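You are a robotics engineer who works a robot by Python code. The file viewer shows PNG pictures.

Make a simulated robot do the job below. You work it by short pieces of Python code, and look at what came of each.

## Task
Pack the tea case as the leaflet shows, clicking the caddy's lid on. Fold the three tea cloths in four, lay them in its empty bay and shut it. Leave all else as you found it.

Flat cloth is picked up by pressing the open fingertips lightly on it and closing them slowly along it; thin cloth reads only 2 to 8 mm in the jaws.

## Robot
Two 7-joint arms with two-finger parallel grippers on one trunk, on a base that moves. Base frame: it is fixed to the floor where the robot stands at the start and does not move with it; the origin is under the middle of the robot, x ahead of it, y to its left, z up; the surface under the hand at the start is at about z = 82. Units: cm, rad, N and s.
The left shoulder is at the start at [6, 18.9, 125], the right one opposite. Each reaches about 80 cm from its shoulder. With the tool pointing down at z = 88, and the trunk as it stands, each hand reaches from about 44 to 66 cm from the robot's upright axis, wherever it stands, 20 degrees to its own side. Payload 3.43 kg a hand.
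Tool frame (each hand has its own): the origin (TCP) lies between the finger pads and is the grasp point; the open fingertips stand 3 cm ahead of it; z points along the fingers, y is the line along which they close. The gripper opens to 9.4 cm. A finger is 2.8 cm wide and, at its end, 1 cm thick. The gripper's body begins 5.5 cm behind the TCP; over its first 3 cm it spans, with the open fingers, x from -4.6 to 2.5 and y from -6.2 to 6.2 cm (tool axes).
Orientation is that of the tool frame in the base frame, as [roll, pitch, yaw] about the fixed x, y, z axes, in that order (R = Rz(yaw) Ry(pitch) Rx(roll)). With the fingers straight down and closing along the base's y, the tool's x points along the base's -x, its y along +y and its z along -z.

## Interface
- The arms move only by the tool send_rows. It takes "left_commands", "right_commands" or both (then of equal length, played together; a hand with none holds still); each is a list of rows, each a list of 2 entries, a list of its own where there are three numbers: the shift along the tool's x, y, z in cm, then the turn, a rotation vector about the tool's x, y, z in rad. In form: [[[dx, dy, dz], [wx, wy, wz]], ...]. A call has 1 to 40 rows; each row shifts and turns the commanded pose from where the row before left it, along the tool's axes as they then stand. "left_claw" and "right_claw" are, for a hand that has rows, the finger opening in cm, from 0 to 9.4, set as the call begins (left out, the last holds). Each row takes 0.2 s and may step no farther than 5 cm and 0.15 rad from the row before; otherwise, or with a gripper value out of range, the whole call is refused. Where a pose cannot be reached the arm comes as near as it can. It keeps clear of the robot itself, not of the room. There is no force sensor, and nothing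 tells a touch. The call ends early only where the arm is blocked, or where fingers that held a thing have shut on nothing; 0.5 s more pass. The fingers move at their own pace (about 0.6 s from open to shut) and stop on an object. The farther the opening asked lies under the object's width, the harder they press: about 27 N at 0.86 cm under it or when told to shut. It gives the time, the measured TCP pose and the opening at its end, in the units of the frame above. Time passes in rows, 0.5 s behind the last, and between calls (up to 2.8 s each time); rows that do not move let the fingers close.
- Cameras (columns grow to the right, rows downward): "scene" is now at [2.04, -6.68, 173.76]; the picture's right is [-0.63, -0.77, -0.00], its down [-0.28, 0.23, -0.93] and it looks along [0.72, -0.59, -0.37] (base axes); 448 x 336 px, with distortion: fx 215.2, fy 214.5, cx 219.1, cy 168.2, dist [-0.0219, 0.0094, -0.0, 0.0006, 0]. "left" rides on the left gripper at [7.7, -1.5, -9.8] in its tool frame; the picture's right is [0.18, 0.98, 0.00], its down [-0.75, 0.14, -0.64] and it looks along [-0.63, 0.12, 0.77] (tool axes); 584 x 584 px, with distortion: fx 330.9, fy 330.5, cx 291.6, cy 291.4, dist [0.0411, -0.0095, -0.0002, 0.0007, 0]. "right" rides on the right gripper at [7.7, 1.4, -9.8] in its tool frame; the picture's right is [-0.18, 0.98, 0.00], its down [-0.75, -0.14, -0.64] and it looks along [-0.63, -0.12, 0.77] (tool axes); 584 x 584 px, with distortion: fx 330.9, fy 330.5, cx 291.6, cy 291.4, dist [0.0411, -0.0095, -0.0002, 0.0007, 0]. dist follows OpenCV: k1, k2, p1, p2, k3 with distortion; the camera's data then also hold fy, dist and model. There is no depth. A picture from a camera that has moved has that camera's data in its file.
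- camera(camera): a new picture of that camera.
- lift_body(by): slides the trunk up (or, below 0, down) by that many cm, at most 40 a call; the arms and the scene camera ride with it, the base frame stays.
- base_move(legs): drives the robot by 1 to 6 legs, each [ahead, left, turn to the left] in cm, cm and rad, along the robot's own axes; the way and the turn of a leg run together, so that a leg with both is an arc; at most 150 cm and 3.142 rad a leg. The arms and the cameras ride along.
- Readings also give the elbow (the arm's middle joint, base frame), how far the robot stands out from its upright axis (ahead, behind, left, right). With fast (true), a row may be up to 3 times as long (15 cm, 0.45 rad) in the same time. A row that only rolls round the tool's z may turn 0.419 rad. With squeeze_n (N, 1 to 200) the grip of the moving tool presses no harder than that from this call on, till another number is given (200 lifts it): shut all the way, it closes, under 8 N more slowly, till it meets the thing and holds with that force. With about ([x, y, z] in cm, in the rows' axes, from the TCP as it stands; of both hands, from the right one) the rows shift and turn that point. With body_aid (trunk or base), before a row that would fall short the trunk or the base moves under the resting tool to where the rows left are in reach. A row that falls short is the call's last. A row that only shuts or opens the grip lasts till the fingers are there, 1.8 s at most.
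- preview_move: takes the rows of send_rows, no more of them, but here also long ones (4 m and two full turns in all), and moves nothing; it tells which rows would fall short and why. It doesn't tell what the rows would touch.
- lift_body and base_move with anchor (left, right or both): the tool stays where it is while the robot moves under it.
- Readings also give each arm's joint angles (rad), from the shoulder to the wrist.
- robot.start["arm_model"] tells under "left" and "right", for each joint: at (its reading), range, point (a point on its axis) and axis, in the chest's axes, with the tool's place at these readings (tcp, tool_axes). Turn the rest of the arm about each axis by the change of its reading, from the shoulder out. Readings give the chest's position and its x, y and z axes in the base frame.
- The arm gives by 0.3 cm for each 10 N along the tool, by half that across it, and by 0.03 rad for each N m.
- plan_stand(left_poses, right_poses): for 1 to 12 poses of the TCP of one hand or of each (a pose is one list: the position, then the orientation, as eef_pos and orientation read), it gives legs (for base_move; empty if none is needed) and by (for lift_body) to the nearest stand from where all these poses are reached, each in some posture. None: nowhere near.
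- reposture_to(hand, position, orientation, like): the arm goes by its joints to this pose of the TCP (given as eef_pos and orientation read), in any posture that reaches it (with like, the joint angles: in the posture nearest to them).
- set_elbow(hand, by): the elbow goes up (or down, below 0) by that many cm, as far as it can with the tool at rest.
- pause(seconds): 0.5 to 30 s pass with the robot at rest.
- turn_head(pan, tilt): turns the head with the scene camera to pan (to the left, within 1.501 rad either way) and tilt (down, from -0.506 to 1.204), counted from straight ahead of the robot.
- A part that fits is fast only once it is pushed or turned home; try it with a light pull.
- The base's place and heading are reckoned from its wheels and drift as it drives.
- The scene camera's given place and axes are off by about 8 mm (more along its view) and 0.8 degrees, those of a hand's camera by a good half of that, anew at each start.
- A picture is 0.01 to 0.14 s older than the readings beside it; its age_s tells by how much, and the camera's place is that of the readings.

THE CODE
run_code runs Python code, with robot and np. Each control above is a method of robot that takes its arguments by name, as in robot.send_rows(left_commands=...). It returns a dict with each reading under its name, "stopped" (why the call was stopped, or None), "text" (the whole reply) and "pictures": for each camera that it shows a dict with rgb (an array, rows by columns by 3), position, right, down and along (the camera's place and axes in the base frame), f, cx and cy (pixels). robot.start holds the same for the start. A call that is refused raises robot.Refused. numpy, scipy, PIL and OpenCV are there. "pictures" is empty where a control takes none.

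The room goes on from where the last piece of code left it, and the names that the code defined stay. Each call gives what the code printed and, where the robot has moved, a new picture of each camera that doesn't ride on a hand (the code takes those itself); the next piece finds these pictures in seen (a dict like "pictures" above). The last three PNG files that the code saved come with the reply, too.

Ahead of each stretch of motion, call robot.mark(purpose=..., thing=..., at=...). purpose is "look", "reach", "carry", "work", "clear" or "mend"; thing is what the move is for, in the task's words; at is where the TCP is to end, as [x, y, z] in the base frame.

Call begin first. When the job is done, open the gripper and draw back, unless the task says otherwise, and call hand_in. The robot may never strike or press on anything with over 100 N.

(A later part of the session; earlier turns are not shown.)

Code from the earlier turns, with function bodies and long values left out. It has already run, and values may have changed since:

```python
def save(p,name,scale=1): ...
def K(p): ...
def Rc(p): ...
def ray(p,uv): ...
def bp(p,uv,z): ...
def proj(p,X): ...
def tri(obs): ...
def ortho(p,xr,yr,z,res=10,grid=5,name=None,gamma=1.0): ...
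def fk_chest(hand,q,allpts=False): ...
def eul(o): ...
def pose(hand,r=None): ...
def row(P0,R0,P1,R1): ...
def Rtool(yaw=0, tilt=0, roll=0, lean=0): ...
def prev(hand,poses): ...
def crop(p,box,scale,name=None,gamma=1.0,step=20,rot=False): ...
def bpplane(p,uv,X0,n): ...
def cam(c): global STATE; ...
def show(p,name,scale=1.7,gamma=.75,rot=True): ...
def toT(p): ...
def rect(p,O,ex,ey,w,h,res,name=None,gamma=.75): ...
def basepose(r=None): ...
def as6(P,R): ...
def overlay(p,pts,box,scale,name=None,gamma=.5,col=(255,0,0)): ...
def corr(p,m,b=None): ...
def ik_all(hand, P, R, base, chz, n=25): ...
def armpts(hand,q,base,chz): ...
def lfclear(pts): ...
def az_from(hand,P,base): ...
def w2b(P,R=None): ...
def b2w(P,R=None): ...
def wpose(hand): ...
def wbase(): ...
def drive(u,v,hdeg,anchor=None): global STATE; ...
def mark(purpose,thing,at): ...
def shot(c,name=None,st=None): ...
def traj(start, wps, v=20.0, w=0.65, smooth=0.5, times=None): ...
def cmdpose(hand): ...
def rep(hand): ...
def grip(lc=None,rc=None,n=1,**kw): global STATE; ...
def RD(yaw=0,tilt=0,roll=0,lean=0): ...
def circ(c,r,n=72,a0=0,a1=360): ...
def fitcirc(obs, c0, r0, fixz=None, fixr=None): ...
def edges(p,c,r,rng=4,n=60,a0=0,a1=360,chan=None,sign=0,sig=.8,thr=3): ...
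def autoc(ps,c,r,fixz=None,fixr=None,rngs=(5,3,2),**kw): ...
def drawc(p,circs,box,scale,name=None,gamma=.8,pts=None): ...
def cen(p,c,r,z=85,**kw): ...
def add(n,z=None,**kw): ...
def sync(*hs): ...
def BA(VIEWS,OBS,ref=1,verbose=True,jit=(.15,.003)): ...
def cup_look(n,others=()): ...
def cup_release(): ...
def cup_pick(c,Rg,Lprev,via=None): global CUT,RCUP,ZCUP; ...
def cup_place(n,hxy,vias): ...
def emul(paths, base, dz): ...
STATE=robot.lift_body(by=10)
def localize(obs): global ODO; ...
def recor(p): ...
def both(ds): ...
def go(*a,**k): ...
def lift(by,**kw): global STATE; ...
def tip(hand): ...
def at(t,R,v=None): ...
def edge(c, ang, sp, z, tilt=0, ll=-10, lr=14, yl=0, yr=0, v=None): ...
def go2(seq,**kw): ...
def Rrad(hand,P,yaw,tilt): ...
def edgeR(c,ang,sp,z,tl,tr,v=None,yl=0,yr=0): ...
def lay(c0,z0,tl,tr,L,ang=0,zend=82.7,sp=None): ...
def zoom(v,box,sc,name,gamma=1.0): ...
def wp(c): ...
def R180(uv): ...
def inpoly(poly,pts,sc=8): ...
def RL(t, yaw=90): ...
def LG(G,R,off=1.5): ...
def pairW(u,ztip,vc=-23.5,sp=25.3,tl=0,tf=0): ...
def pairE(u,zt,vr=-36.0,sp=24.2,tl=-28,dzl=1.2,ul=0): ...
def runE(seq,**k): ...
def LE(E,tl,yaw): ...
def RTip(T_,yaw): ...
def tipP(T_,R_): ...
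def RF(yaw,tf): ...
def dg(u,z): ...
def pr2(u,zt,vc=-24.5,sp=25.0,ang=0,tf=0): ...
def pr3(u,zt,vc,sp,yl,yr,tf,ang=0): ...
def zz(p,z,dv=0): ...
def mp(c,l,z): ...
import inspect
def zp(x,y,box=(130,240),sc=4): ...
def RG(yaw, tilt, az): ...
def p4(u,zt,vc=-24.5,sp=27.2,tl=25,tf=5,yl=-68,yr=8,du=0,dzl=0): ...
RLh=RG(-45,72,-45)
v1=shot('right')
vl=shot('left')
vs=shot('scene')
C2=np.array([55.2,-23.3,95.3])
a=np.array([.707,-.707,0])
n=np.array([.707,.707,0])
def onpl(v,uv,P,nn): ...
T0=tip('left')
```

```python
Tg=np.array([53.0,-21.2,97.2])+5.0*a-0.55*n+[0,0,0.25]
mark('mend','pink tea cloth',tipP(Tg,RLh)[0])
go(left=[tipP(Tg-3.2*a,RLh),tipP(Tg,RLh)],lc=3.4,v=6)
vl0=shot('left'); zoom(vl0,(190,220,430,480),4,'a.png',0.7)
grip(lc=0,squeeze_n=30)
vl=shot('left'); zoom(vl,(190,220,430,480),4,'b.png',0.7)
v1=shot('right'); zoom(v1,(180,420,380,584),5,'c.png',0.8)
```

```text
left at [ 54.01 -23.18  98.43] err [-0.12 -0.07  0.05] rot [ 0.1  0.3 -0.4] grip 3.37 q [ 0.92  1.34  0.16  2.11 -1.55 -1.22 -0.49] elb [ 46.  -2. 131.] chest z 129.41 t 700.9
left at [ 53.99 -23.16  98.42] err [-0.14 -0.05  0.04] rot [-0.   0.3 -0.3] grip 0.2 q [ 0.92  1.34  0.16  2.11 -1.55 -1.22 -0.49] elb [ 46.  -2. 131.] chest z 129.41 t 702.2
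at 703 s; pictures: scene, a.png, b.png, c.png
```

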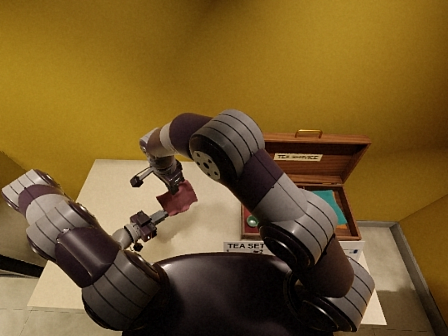

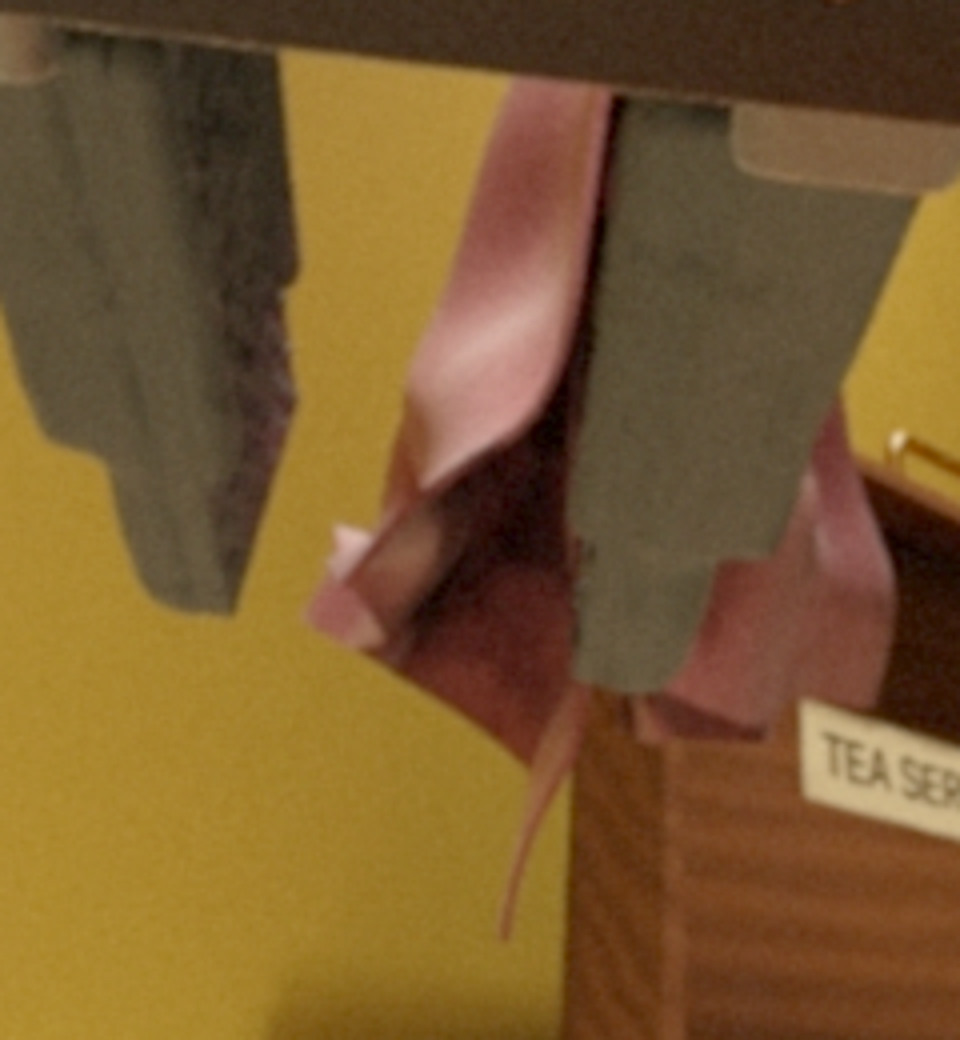

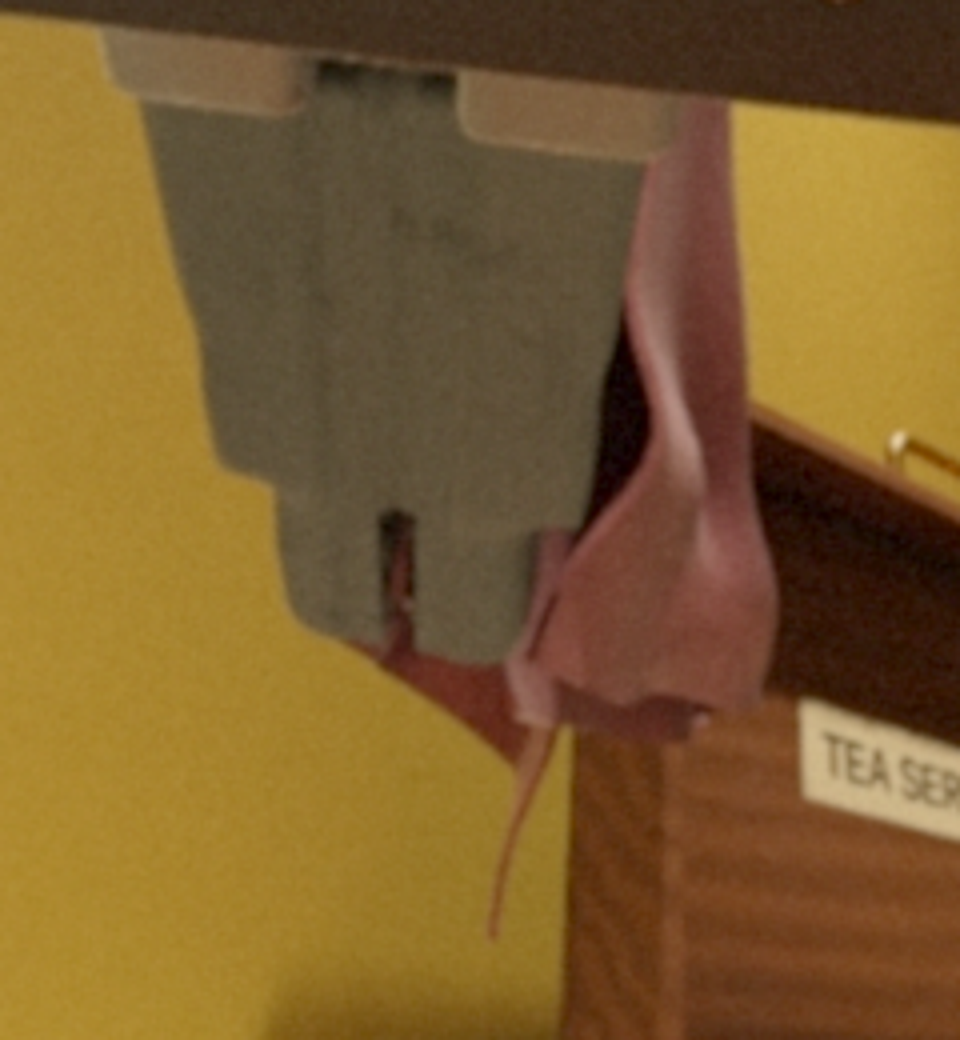

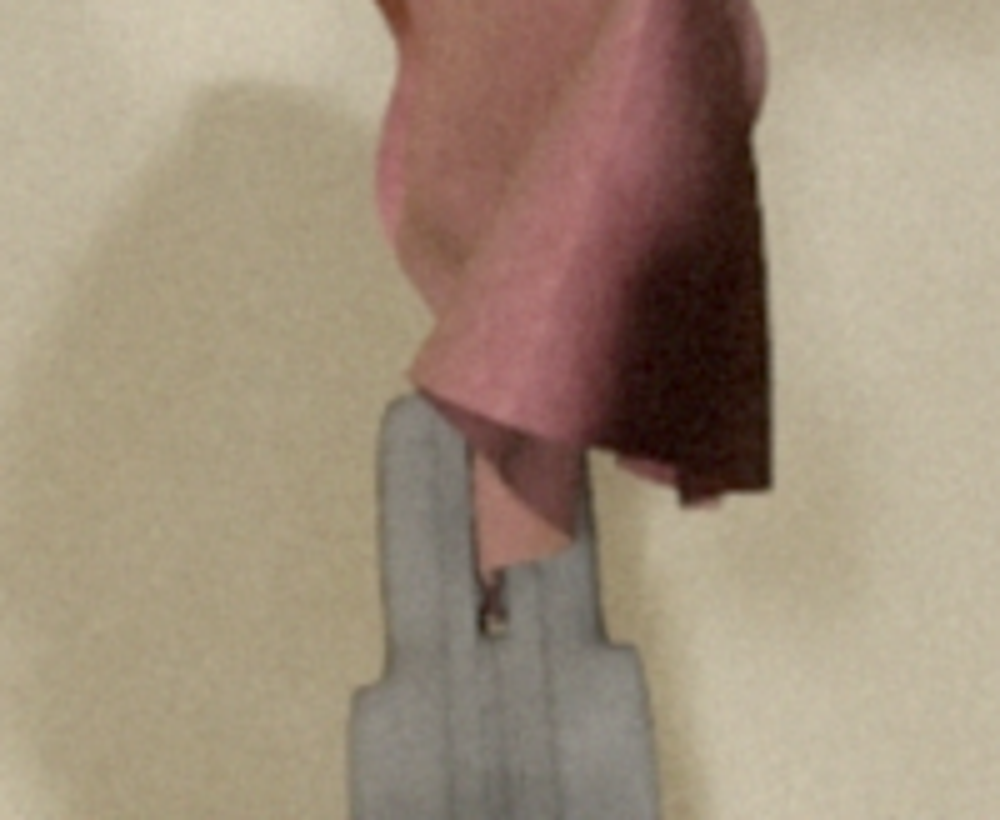

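```python
rt=[((58,-35,104.5),-22),((58,-38,99.5),-6),((58,-36.5,96),0),((58,-30.5,91.5),0),((58,-24.5,86.5),0)]
off=[(-3,7,-10.8),(-3.7,10.2,-7.2),(-4,11.7,-3.8),(-4.2,12.2,0.5),(-4.2,11.4,4.5)]
Rl=[RG(-53,62,-53),RG(-62,52,-60),RG(-70,42,-65),RG(-77,33,-69),RG(-82,26,-72)]
seq=[(tipP(np.array(t)+o,R_),tipP(t,RD(y))) for (t,y),o,R_ in zip(rt,off,Rl)]
mark('mend','pink tea cloth',seq[-1][1][0])
runE(seq,v=11,w=.5)
v1=shot('right'); show(v1,'a.png',1.5)
vl=shot('left'); show(vl,'b.png',1.5)
vs=shot('scene'); ortho(vs,(44,72),(-44,-4),82.3,res=24,grid=2,name='c.png',gamma=0.8)
```

```text
left at [ 53.39 -11.98  93.71] err [-0.   -0.13  0.01] rot [ 0.2  0.2 -0.3] grip 0.2 q [ 0.78  1.16 -0.03  2.02 -2.03 -0.44 -0.19] elb [ 48.  -6. 139.] chest z 129.41 t 707.7
right at [ 57.87 -24.28  89.54] err [-0.13  0.22  0.04] rot [ 0. -0. -0.] grip 0.33 q [-0.92  1.42  0.1   0.97  0.    0.66  0.92] elb [ 46. -40. 129.] chest z 129.41 t 707.7
at 708 s; pictures: scene, a.png, b.png, c.png
```

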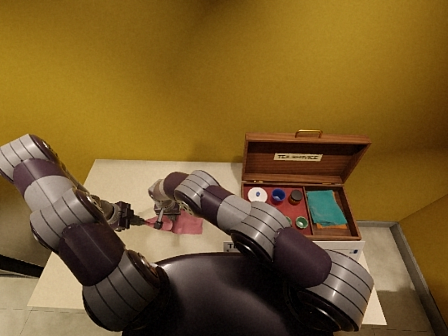

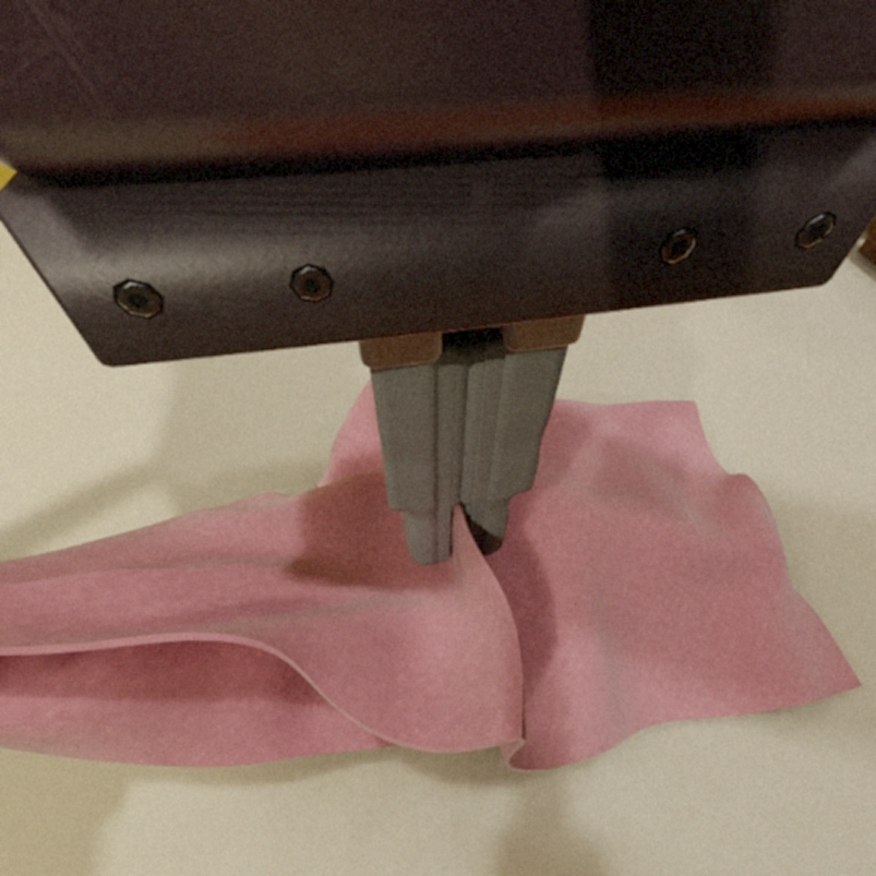

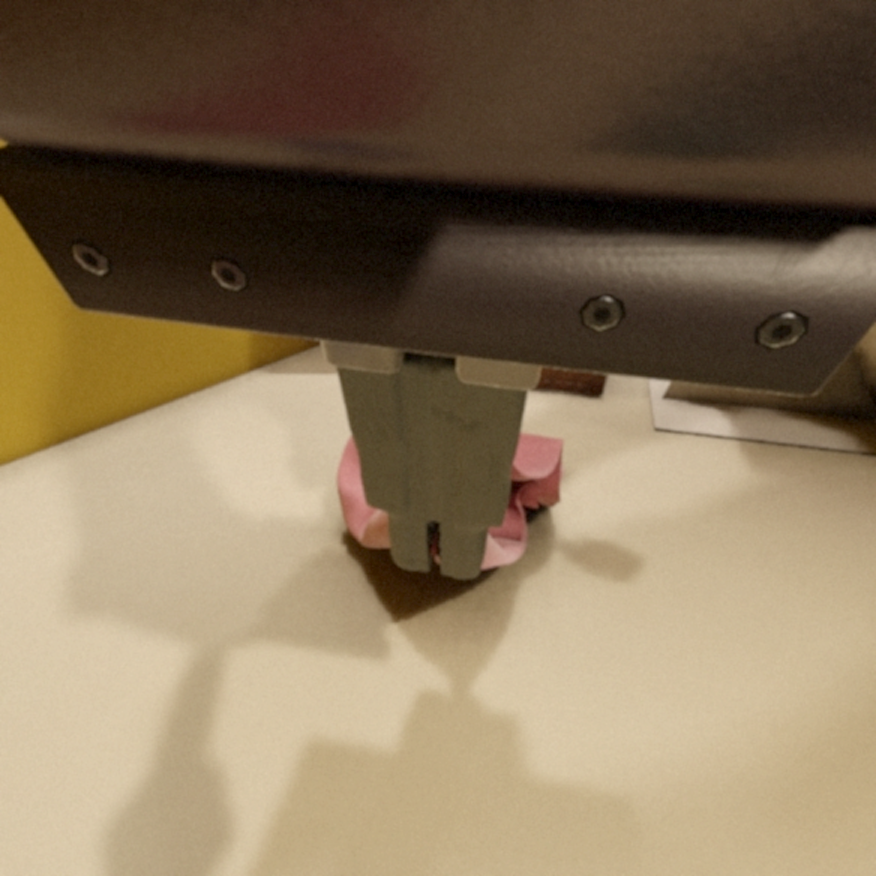

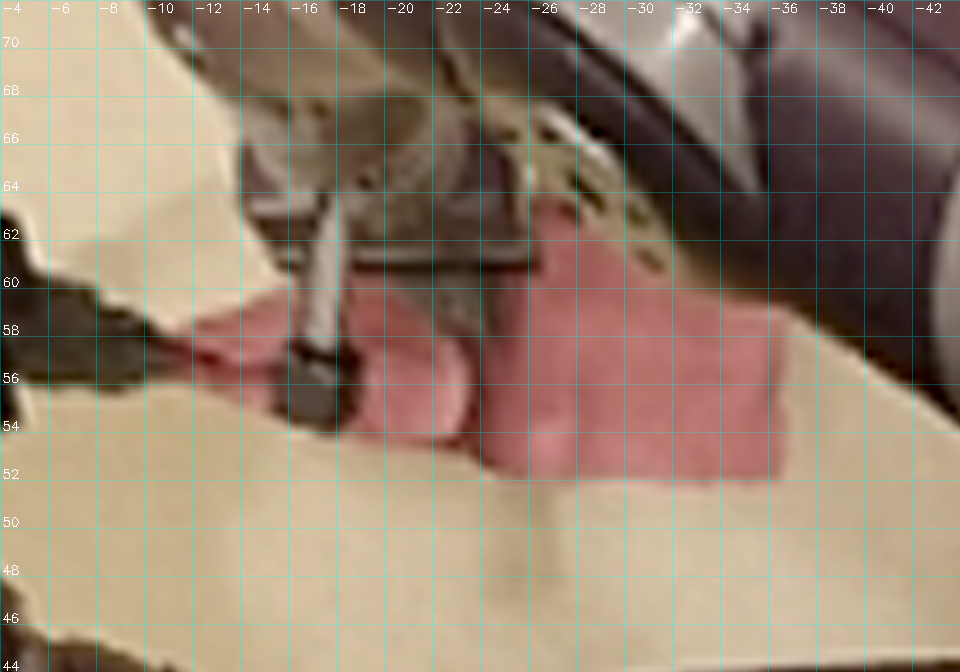

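```python
C3=bp(v1,R180((860/1.5,685/1.5)),82.6); print(np.round(C3,2))
tg=(C3[0]+1.6,C3[1]+2.4)
mark('mend','pink tea cloth',(tg[0],tg[1],88.8))
go(right=[((58,-24.6,92),RD(0),8),((56,-30,92),RD(0),12),((tg[0],tg[1],88.8),RD(0),10)],rc=3.4,pre=2)
v1=shot('right'); show(v1,'a.png',1.5); ortho(v1,(46,62),(-42,-24),82.5,res=50,grid=1,name='c.png',gamma=0.8)
```

```text
[ 52.41 -35.9   82.6 ]
right at [ 53.91 -33.32  88.77] err [-0.11  0.18 -0.03] rot [-0.1  0.1 -0. ] grip 3.43 q [-0.86  1.14  0.33  1.38  0.    0.29  0.86] elb [ 47. -42. 134.] chest z 129.41 t 710.5
at 711 s; pictures: scene, a.png, c.png
```

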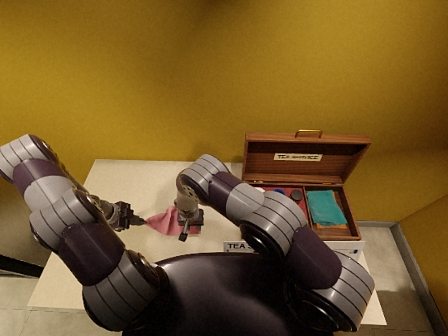

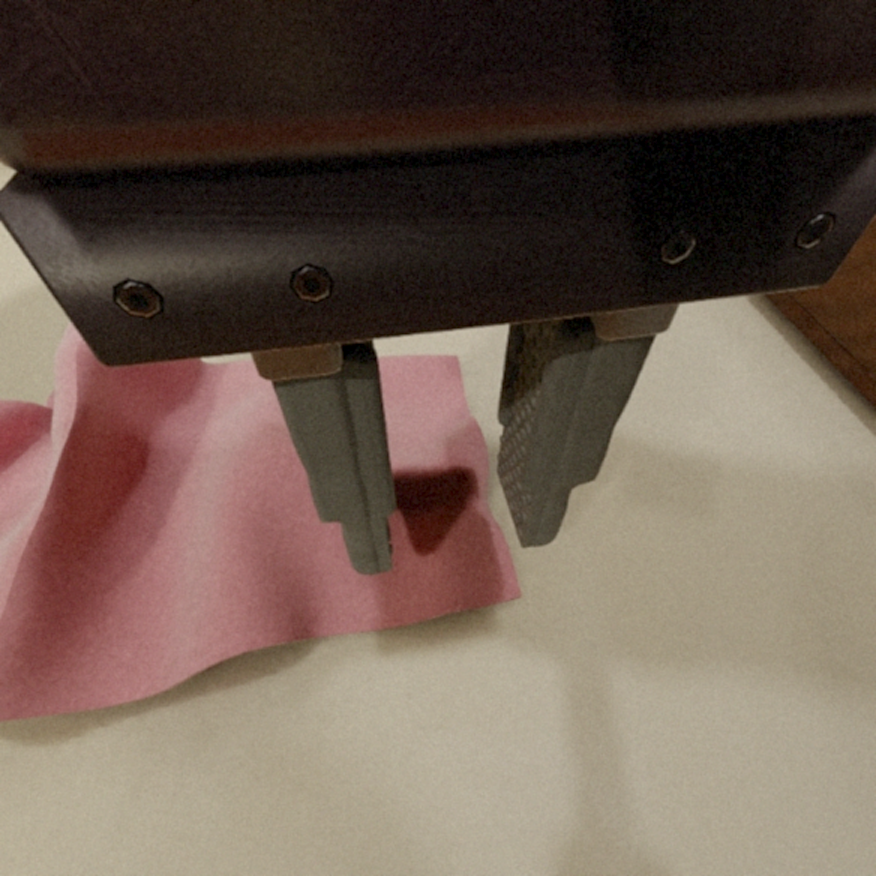

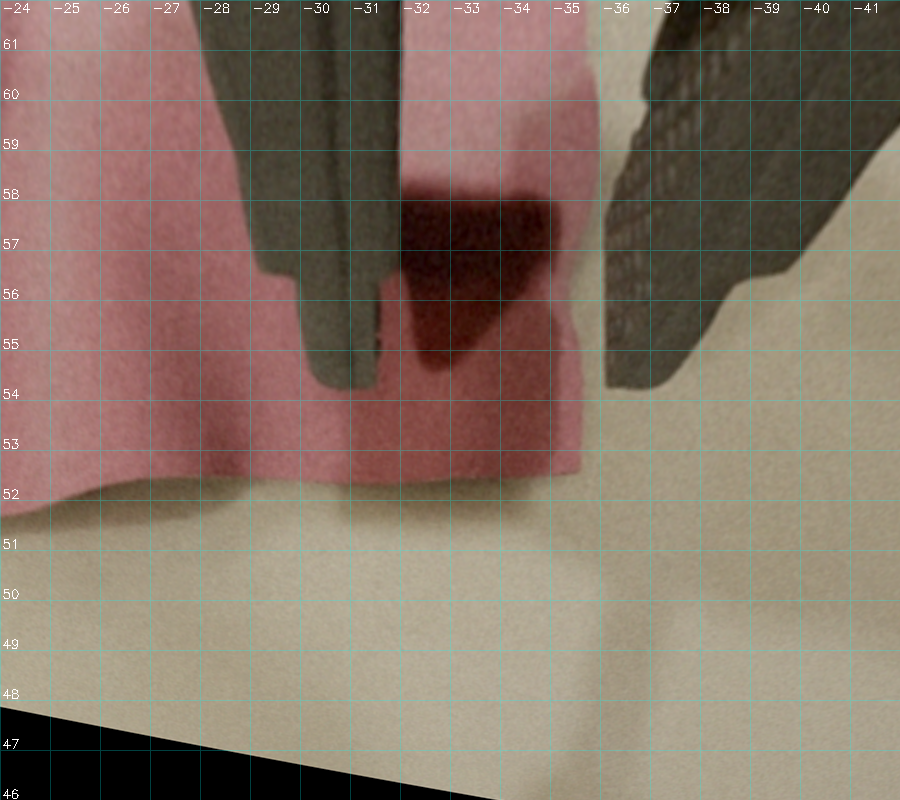

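```python
mark('mend','pink tea cloth',(54.05,-33.15,85.05))
go(right=[((54.05,-33.15,86.8),RD(0),8),((54.05,-33.15,85.05),RD(0),4)])
grip(rc=0,squeeze_n=7.5)
if STATE['right_grip_width']>0.18:
    go(right=[((54.05,-33.15,85.45),RD(0),2)],rc=0,hold=2,squeeze_n=40)
    go(right=[((54.0,-33.3,87.5),RD(0),6),((54,-34.5,92),RD(0),9)])
v1=shot('right'); show(v1,'a.png',1.5)
```

```text
right at [ 54.01 -32.95  85.4 ] err [-0.04  0.2   0.35] rot [ 0.1 -0.1 -0. ] grip 3.41 q [-0.86  1.25  0.32  1.28  0.    0.28  0.86] elb [ 47. -42. 131.] chest z 129.44 t 711.9
right at [ 54.09 -32.84  85.4 ] err [0.04 0.31 0.35] rot [ 0.4 -0.1 -0.2] grip 1.58 q [-0.86  1.25  0.32  1.28  0.01  0.28  0.86] elb [ 47. -42. 131.] chest z 129.4 t 713.8
right at [ 53.99 -32.99  85.52] err [-0.06  0.16  0.07] rot [0.3 0.1 0.2] grip 0.31 q [-0.86  1.25  0.32  1.29  0.02  0.28  0.84] elb [ 47. -42. 131.] chest z 129.43 t 715.3
right at [ 53.92 -34.37  91.95] err [-0.08  0.13 -0.05] rot [0.1 0.2 0.2] grip 0.31 q [-0.84  1.07  0.25  1.55  0.02  0.27  0.83] elb [ 47. -43. 138.] chest z 129.4 t 717.2
at 717 s; pictures: scene, a.png
```

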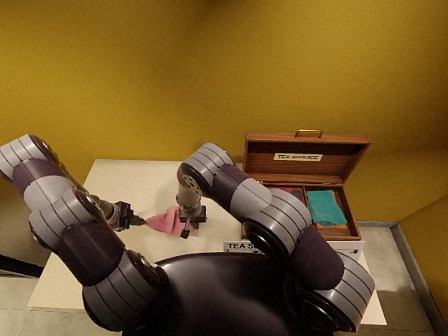

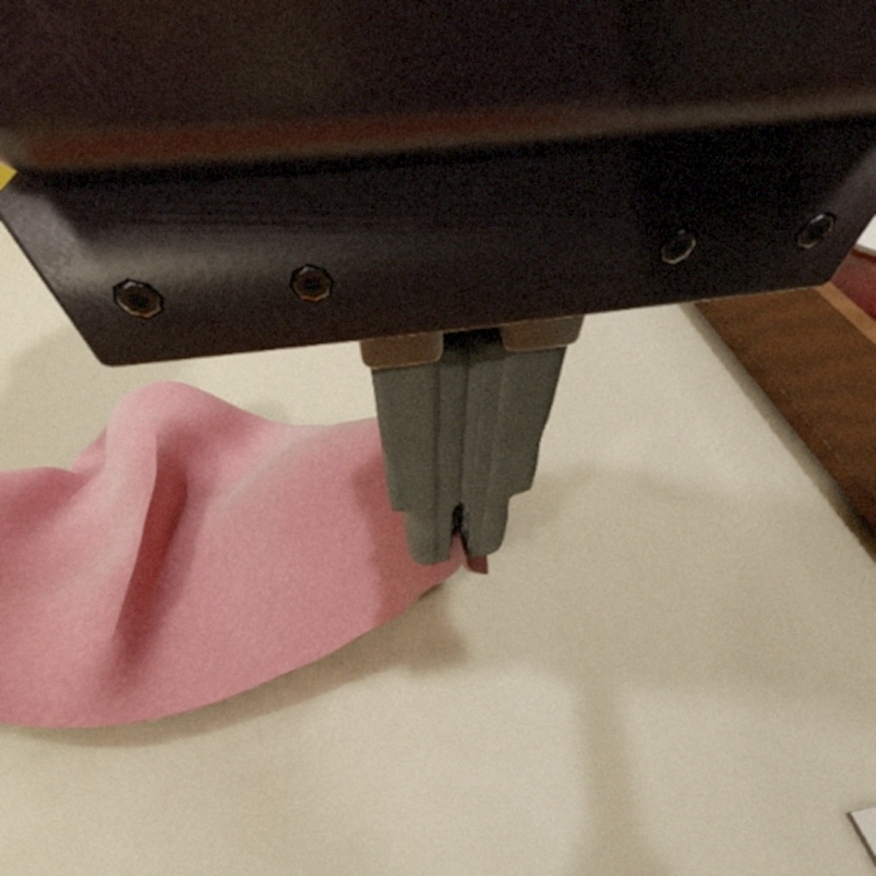

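```python
def p5(uL,vL,zL,uR,vR,zR,tl=22,yl=-85,tf=3,yr=0):
    return tipP((uL,vL,zL),RG(yl,tl,-75)),tipP((uR,vR,zR),RF(yr,tf))
seq=[p5(54,-9.5,97,54.5,-35,95),p5(54,-7,103,54.5,-34.5,102),p5(53,-6,107.5,53.5,-34,107,tl=26)]
mark('mend','pink tea cloth',seq[-1][1][0])
runE(seq,v=12,w=.5)
v1=shot('right'); show(v1,'a.png',1.5)
vl=shot('left'); show(vl,'b.png',1.5)
vs=shot('scene'); crop(vs,(90,160,230,270),7,'c.png',0.8)
```

```text
left at [ 52.62  -5.02 110.14] err [-0.03 -0.29 -0.06] rot [-0.2  0.2 -0.4] grip 0.2 q [ 0.92  0.81 -0.19  2.05 -2.65 -0.83  0.34] elb [ 41.  -9. 151.] chest z 129.41 t 719.7
right at [ 53.27 -33.65 110.15] err [-0.07  0.35  0.15] rot [ 0.4  0.  -0.1] grip 0.33 q [-0.88  0.6   0.18  1.79 -0.07  0.54  0.95] elb [ 41. -48. 151.] chest z 129.41 t 719.7
at 722 s; pictures: scene, a.png, b.png, c.png
```

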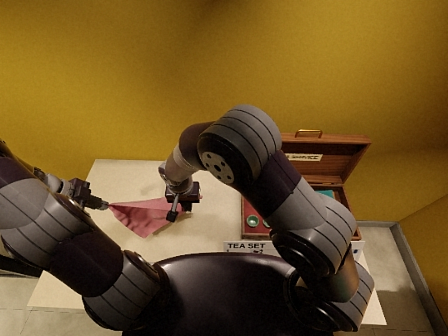

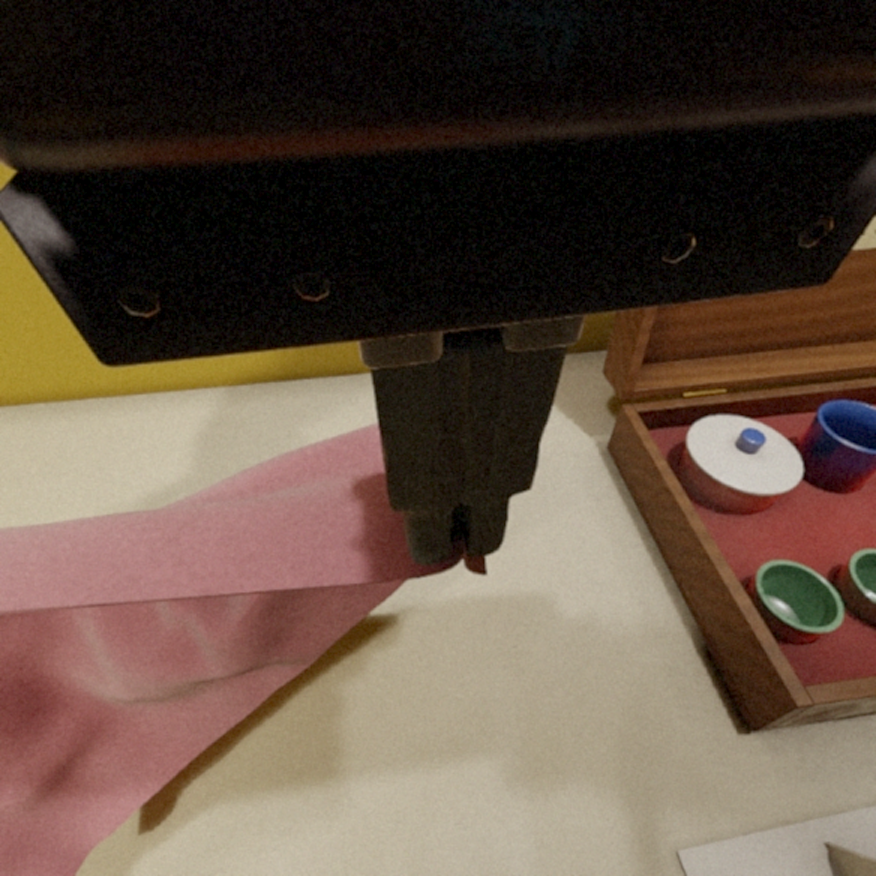

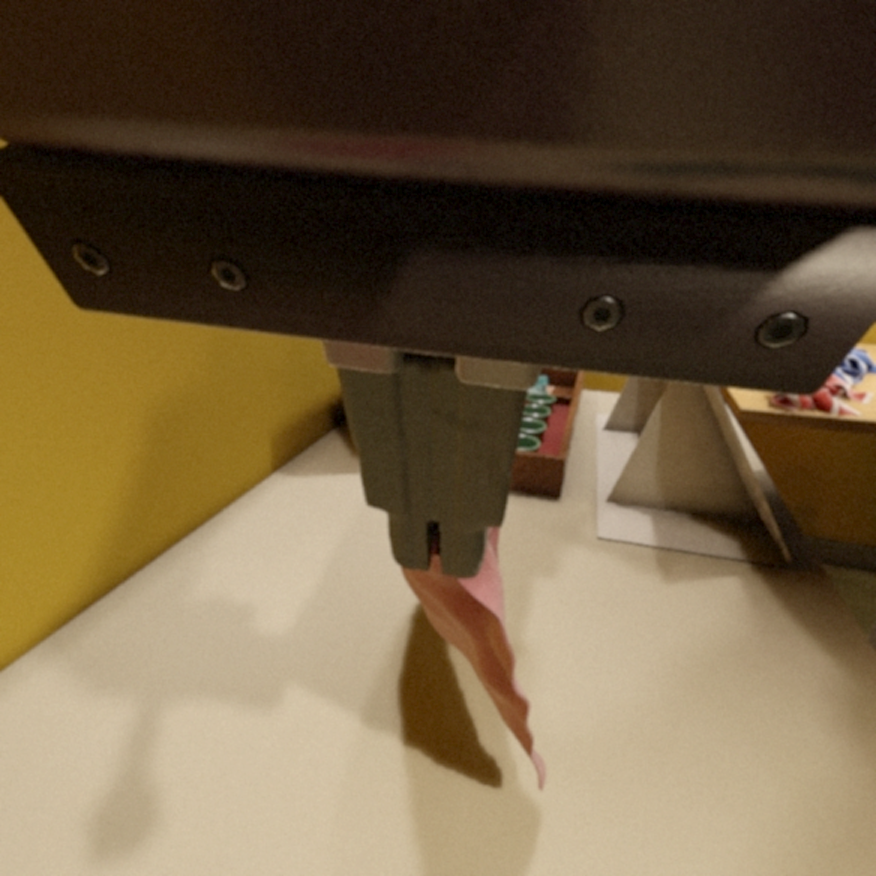

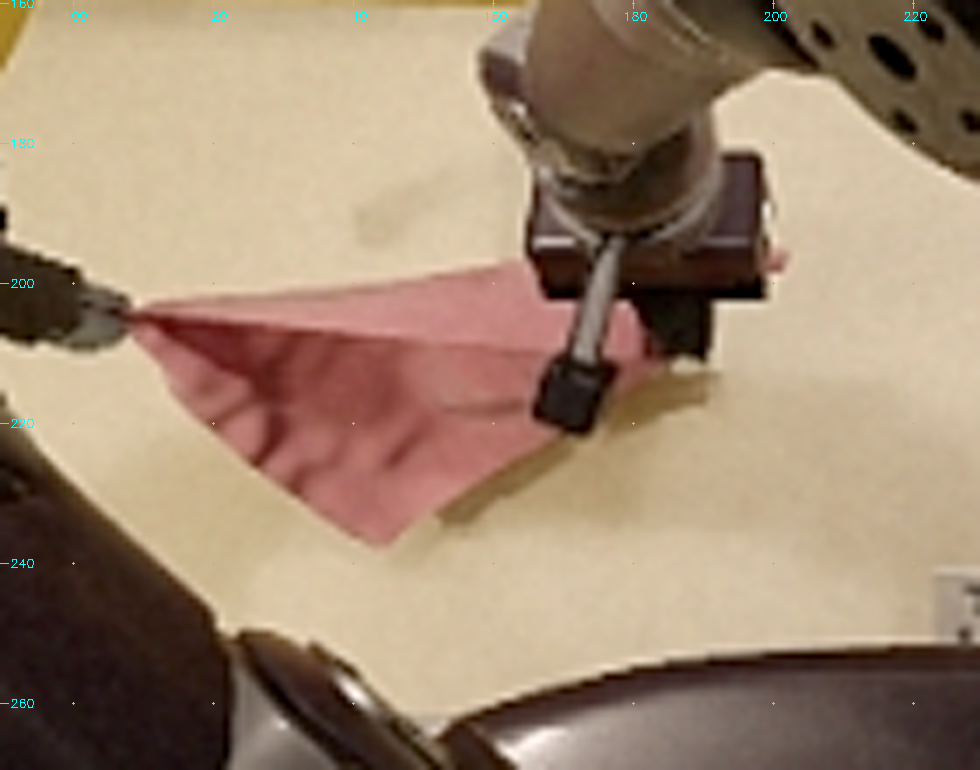

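```python
X,e=tri([(vl,R180((541/1.5,788/1.5))),(vs,(144.3,237.7))]);print(np.round(X,1),np.round(e,1))
for s in [(201.5,196.5)]: print([np.round(bp(vs,s,z),1) for z in (92,95,98,101)])
print(np.round(tip('left'),1),np.round(tip('right'),1))
```

```text
[ 48.9 -13.8  86.1] [0.4 0.1]
[array([ 64.6, -36.8,  92. ]), array([ 63. , -37.1,  95. ]), array([ 61.5, -37.4,  98. ]), array([ 59.9, -37.7, 101. ])]
[ 53.   -6.  107.5] [ 53.5 -34.  107. ]
at 722 s; pictures: none, as the robot has not moved
```

```python
seq=[p5(55.5,-1.5,104.3,55.5,-28.7,103.8,tl=26),p5(61.5,-4,98,59,-31,97.8,tl=20),p5(66.5,-7.3,92.5,60.3,-33.7,92.8,tl=15)]
mark('work','pink tea cloth',seq[-1][1][0])
runE(seq,v=9,w=.5)
v1=shot('right'); show(v1,'a.png',1.5)
vl=shot('left'); show(vl,'b.png',1.5)
vs=shot('scene'); ortho(vs,(44,72),(-44,-2),82.3,res=24,grid=2,name='c.png',gamma=0.8)
```

```text
left at [66.28 -6.76 95.34] err [-0.02 -0.21 -0.06] rot [-0.1  0.2 -0.4] grip 0.2 q [ 0.59  1.26 -0.15  1.57 -2.69 -0.59  0.66] elb [ 52. -10. 138.] chest z 129.39 t 725.0
right at [ 60.07 -33.54  95.79] err [-0.07  0.16 -0.01] rot [-0.1  0.1 -0. ] grip 0.31 q [-0.77  1.04  0.21  1.43 -0.09  0.42  0.86] elb [ 48. -44. 139.] chest z 129.39 t 725.0
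at 725 s; pictures: scene, a.png, b.png, c.png
```

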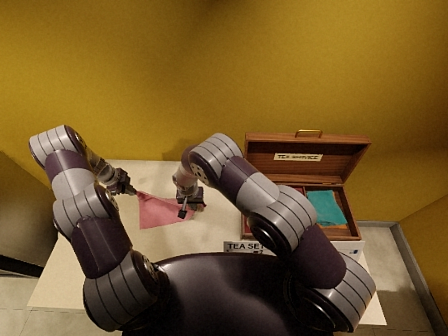

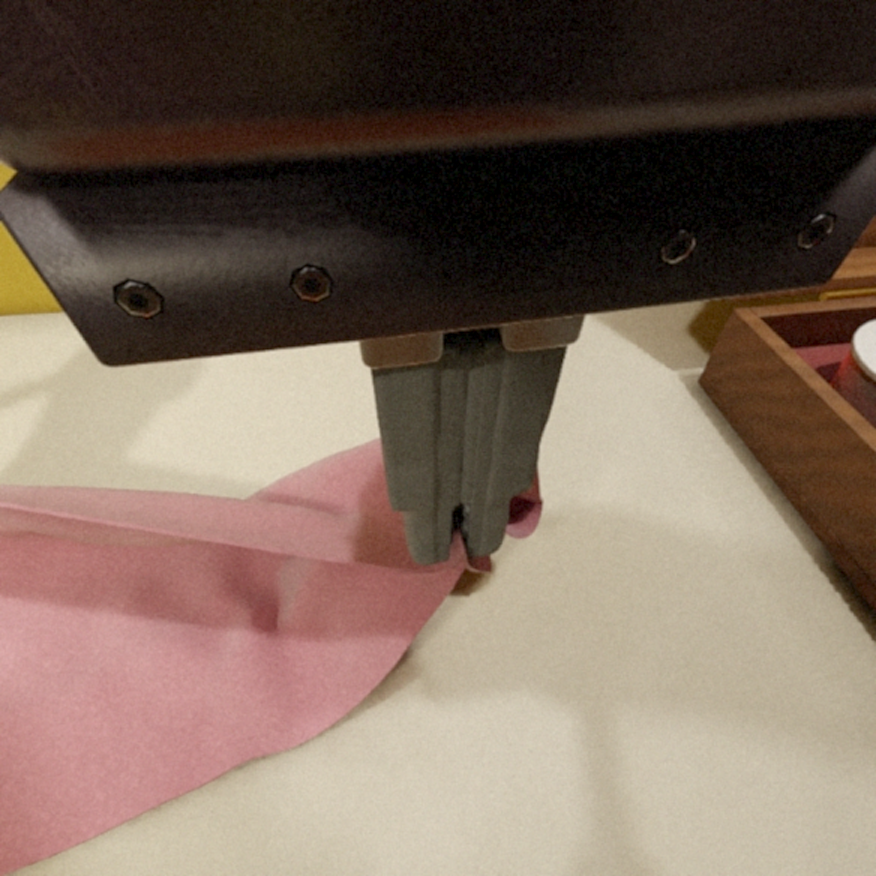

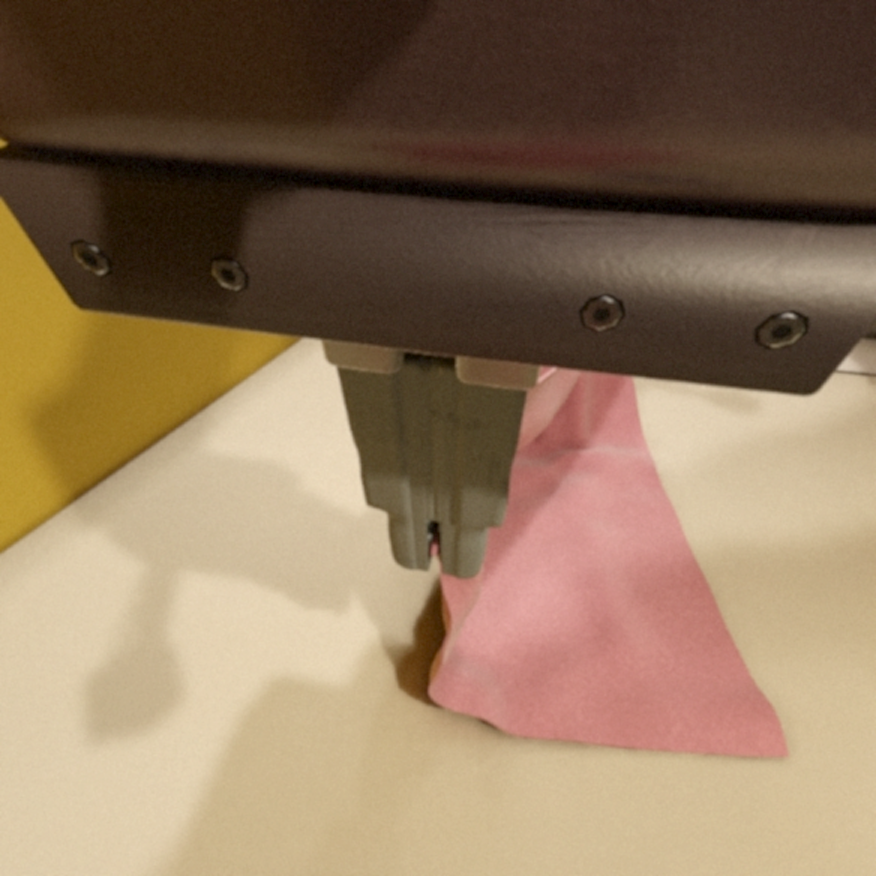

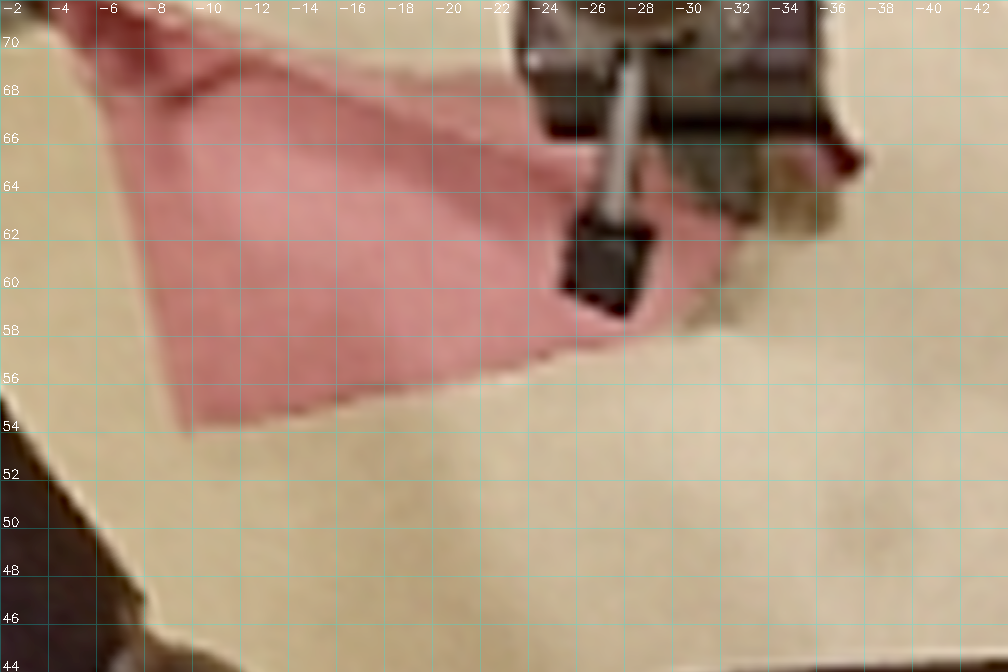

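```python
zoom(v1,(140,260,400,460),4,'a.png',0.7)
for nm,p in dict(loop=(520,538),loop2=(540,505),far=(380,440),far2=(250,497),edge=(410,650),edge2=(300,745)).items():
    print(nm,[np.round(bp(v1,R180((p[0]/1.5,p[1]/1.5)),z),1) for z in (82.4,84,86,88)])
print(tri([(v1,R180((522/1.5,530/1.5))),(vs,proj(vs,np.array([65.2,-37.7,82.3]))[0])]))
for nm,p in dict(C1=(787,755),e1=(510,733),K=(430,692),fe=(655,460)).items():
    print(nm,[np.round(bp(vl,R180((p[0]/1.5,p[1]/1.5)),z),1) for z in (82.3,83.5)])
crop(vs,(165,180,215,230),18,'c.png',0.7,step=5)
```

```text
loop [array([ 65.1, -38.4,  82.4]), array([ 64.2, -37.9,  84. ]), array([ 63.1, -37.4,  86. ]), array([ 62. , -36.8,  88. ])]
loop2 [array([ 66.9, -40. ,  82.4]), array([ 65.9, -39.5,  84. ]), array([ 64.6, -38.8,  86. ]), array([ 63.3, -38.1,  88. ])]
far [array([ 73.4, -31.9,  82.4]), array([ 72. , -31.9,  84. ]), array([ 70.1, -31.9,  86. ]), array([ 68.2, -31.9,  88. ])]
far2 [array([ 70.5, -24.3,  82.4]), array([ 69.2, -24.8,  84. ]), array([ 67.6, -25.5,  86. ]), array([ 66. , -26.2,  88. ])]
edge [array([ 60.6, -31.9,  82.4]), array([ 60. , -31.9,  84. ]), array([ 59.3, -31.9,  86. ]), array([ 58.5, -31.9,  88. ])]
edge2 [array([ 57.8, -27.2,  82.4]), array([ 57.4, -27.5,  84. ]), array([ 56.9, -28. ,  86. ]), array([ 56.5, -28.4,  88. ])]
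(array([ 64.05429645, -37.89326486,  84.90033795]), [1.063704225721432, 0.16726363052897453])
C1 [array([53.7, -9.7, 82.3]), array([54.3, -9. , 83.5])]
e1 [array([63.7, -7.6, 82.3]), array([63.7, -7. , 83.5])]
K [array([67.1, -8.2, 82.3]), array([66.9, -7.6, 83.5])]
fe [array([ 56.9, -27.7,  82.3]), array([ 57.3, -25.9,  83.5])]
at 725 s; pictures: a.png, c.png
```

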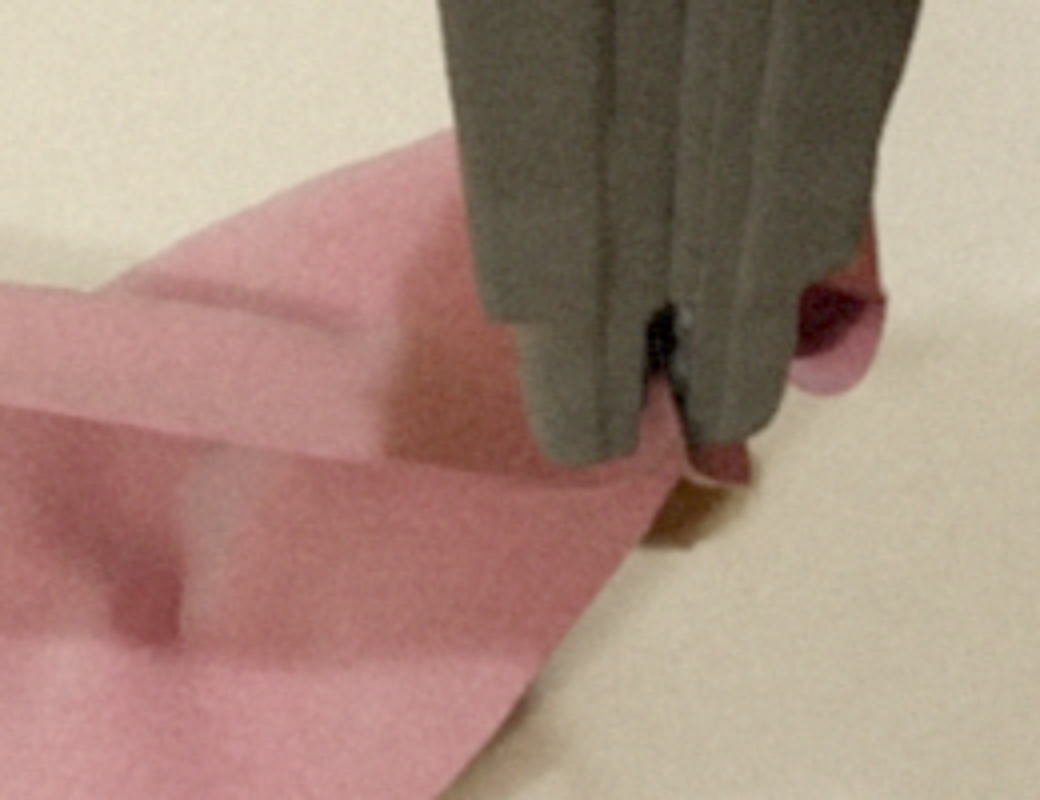

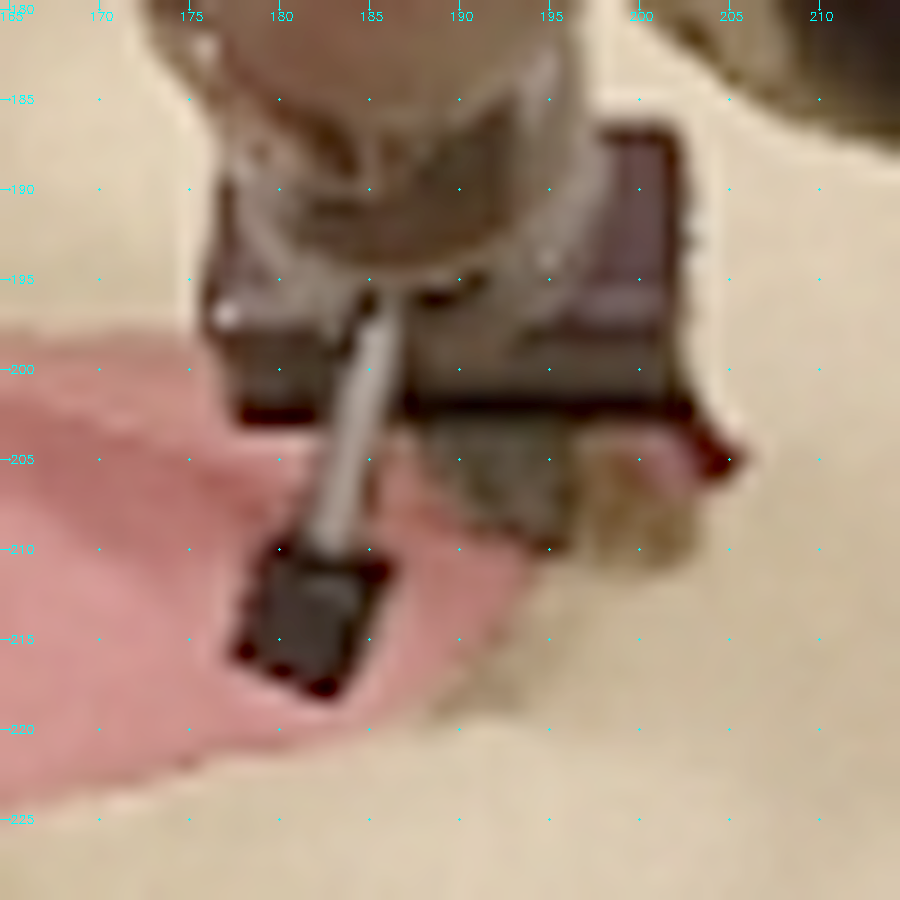

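```python
seq=[p5(63,-9.3,87.8,61,-36.3,88.3,tl=13,yl=-82,yr=6),p5(58.5,-11.2,85.3,61.8,-38.1,84.8,tl=12,yl=-78,yr=11,tf=0)]
mark('work','pink tea cloth',seq[-1][1][0])
runE(seq,v=7,w=.5)
v1=shot('right'); show(v1,'a.png',1.5)
vl=shot('left'); show(vl,'b.png',1.5)
vs=shot('scene'); ortho(vs,(48,78),(-44,-2),82.3,res=24,grid=2,name='c.png',gamma=0.8)
```

```text
left at [ 58.28 -10.7   88.16] err [-0.06 -0.1  -0.07] rot [-0.1  0.  -0.5] grip 0.2 q [ 0.6   1.24  0.08  1.74 -2.2  -0.24  0.24] elb [ 52. -10. 135.] chest z 129.39 t 727.9
right at [ 61.69 -37.98  87.75] err [-0.11  0.12 -0.05] rot [-0.2 -0.2 -0.1] grip 0.31 q [-0.66  1.25  0.23  1.3  -0.01  0.36  0.48] elb [ 51. -46. 132.] chest z 129.39 t 727.9
at 728 s; pictures: scene, a.png, b.png, c.png
```

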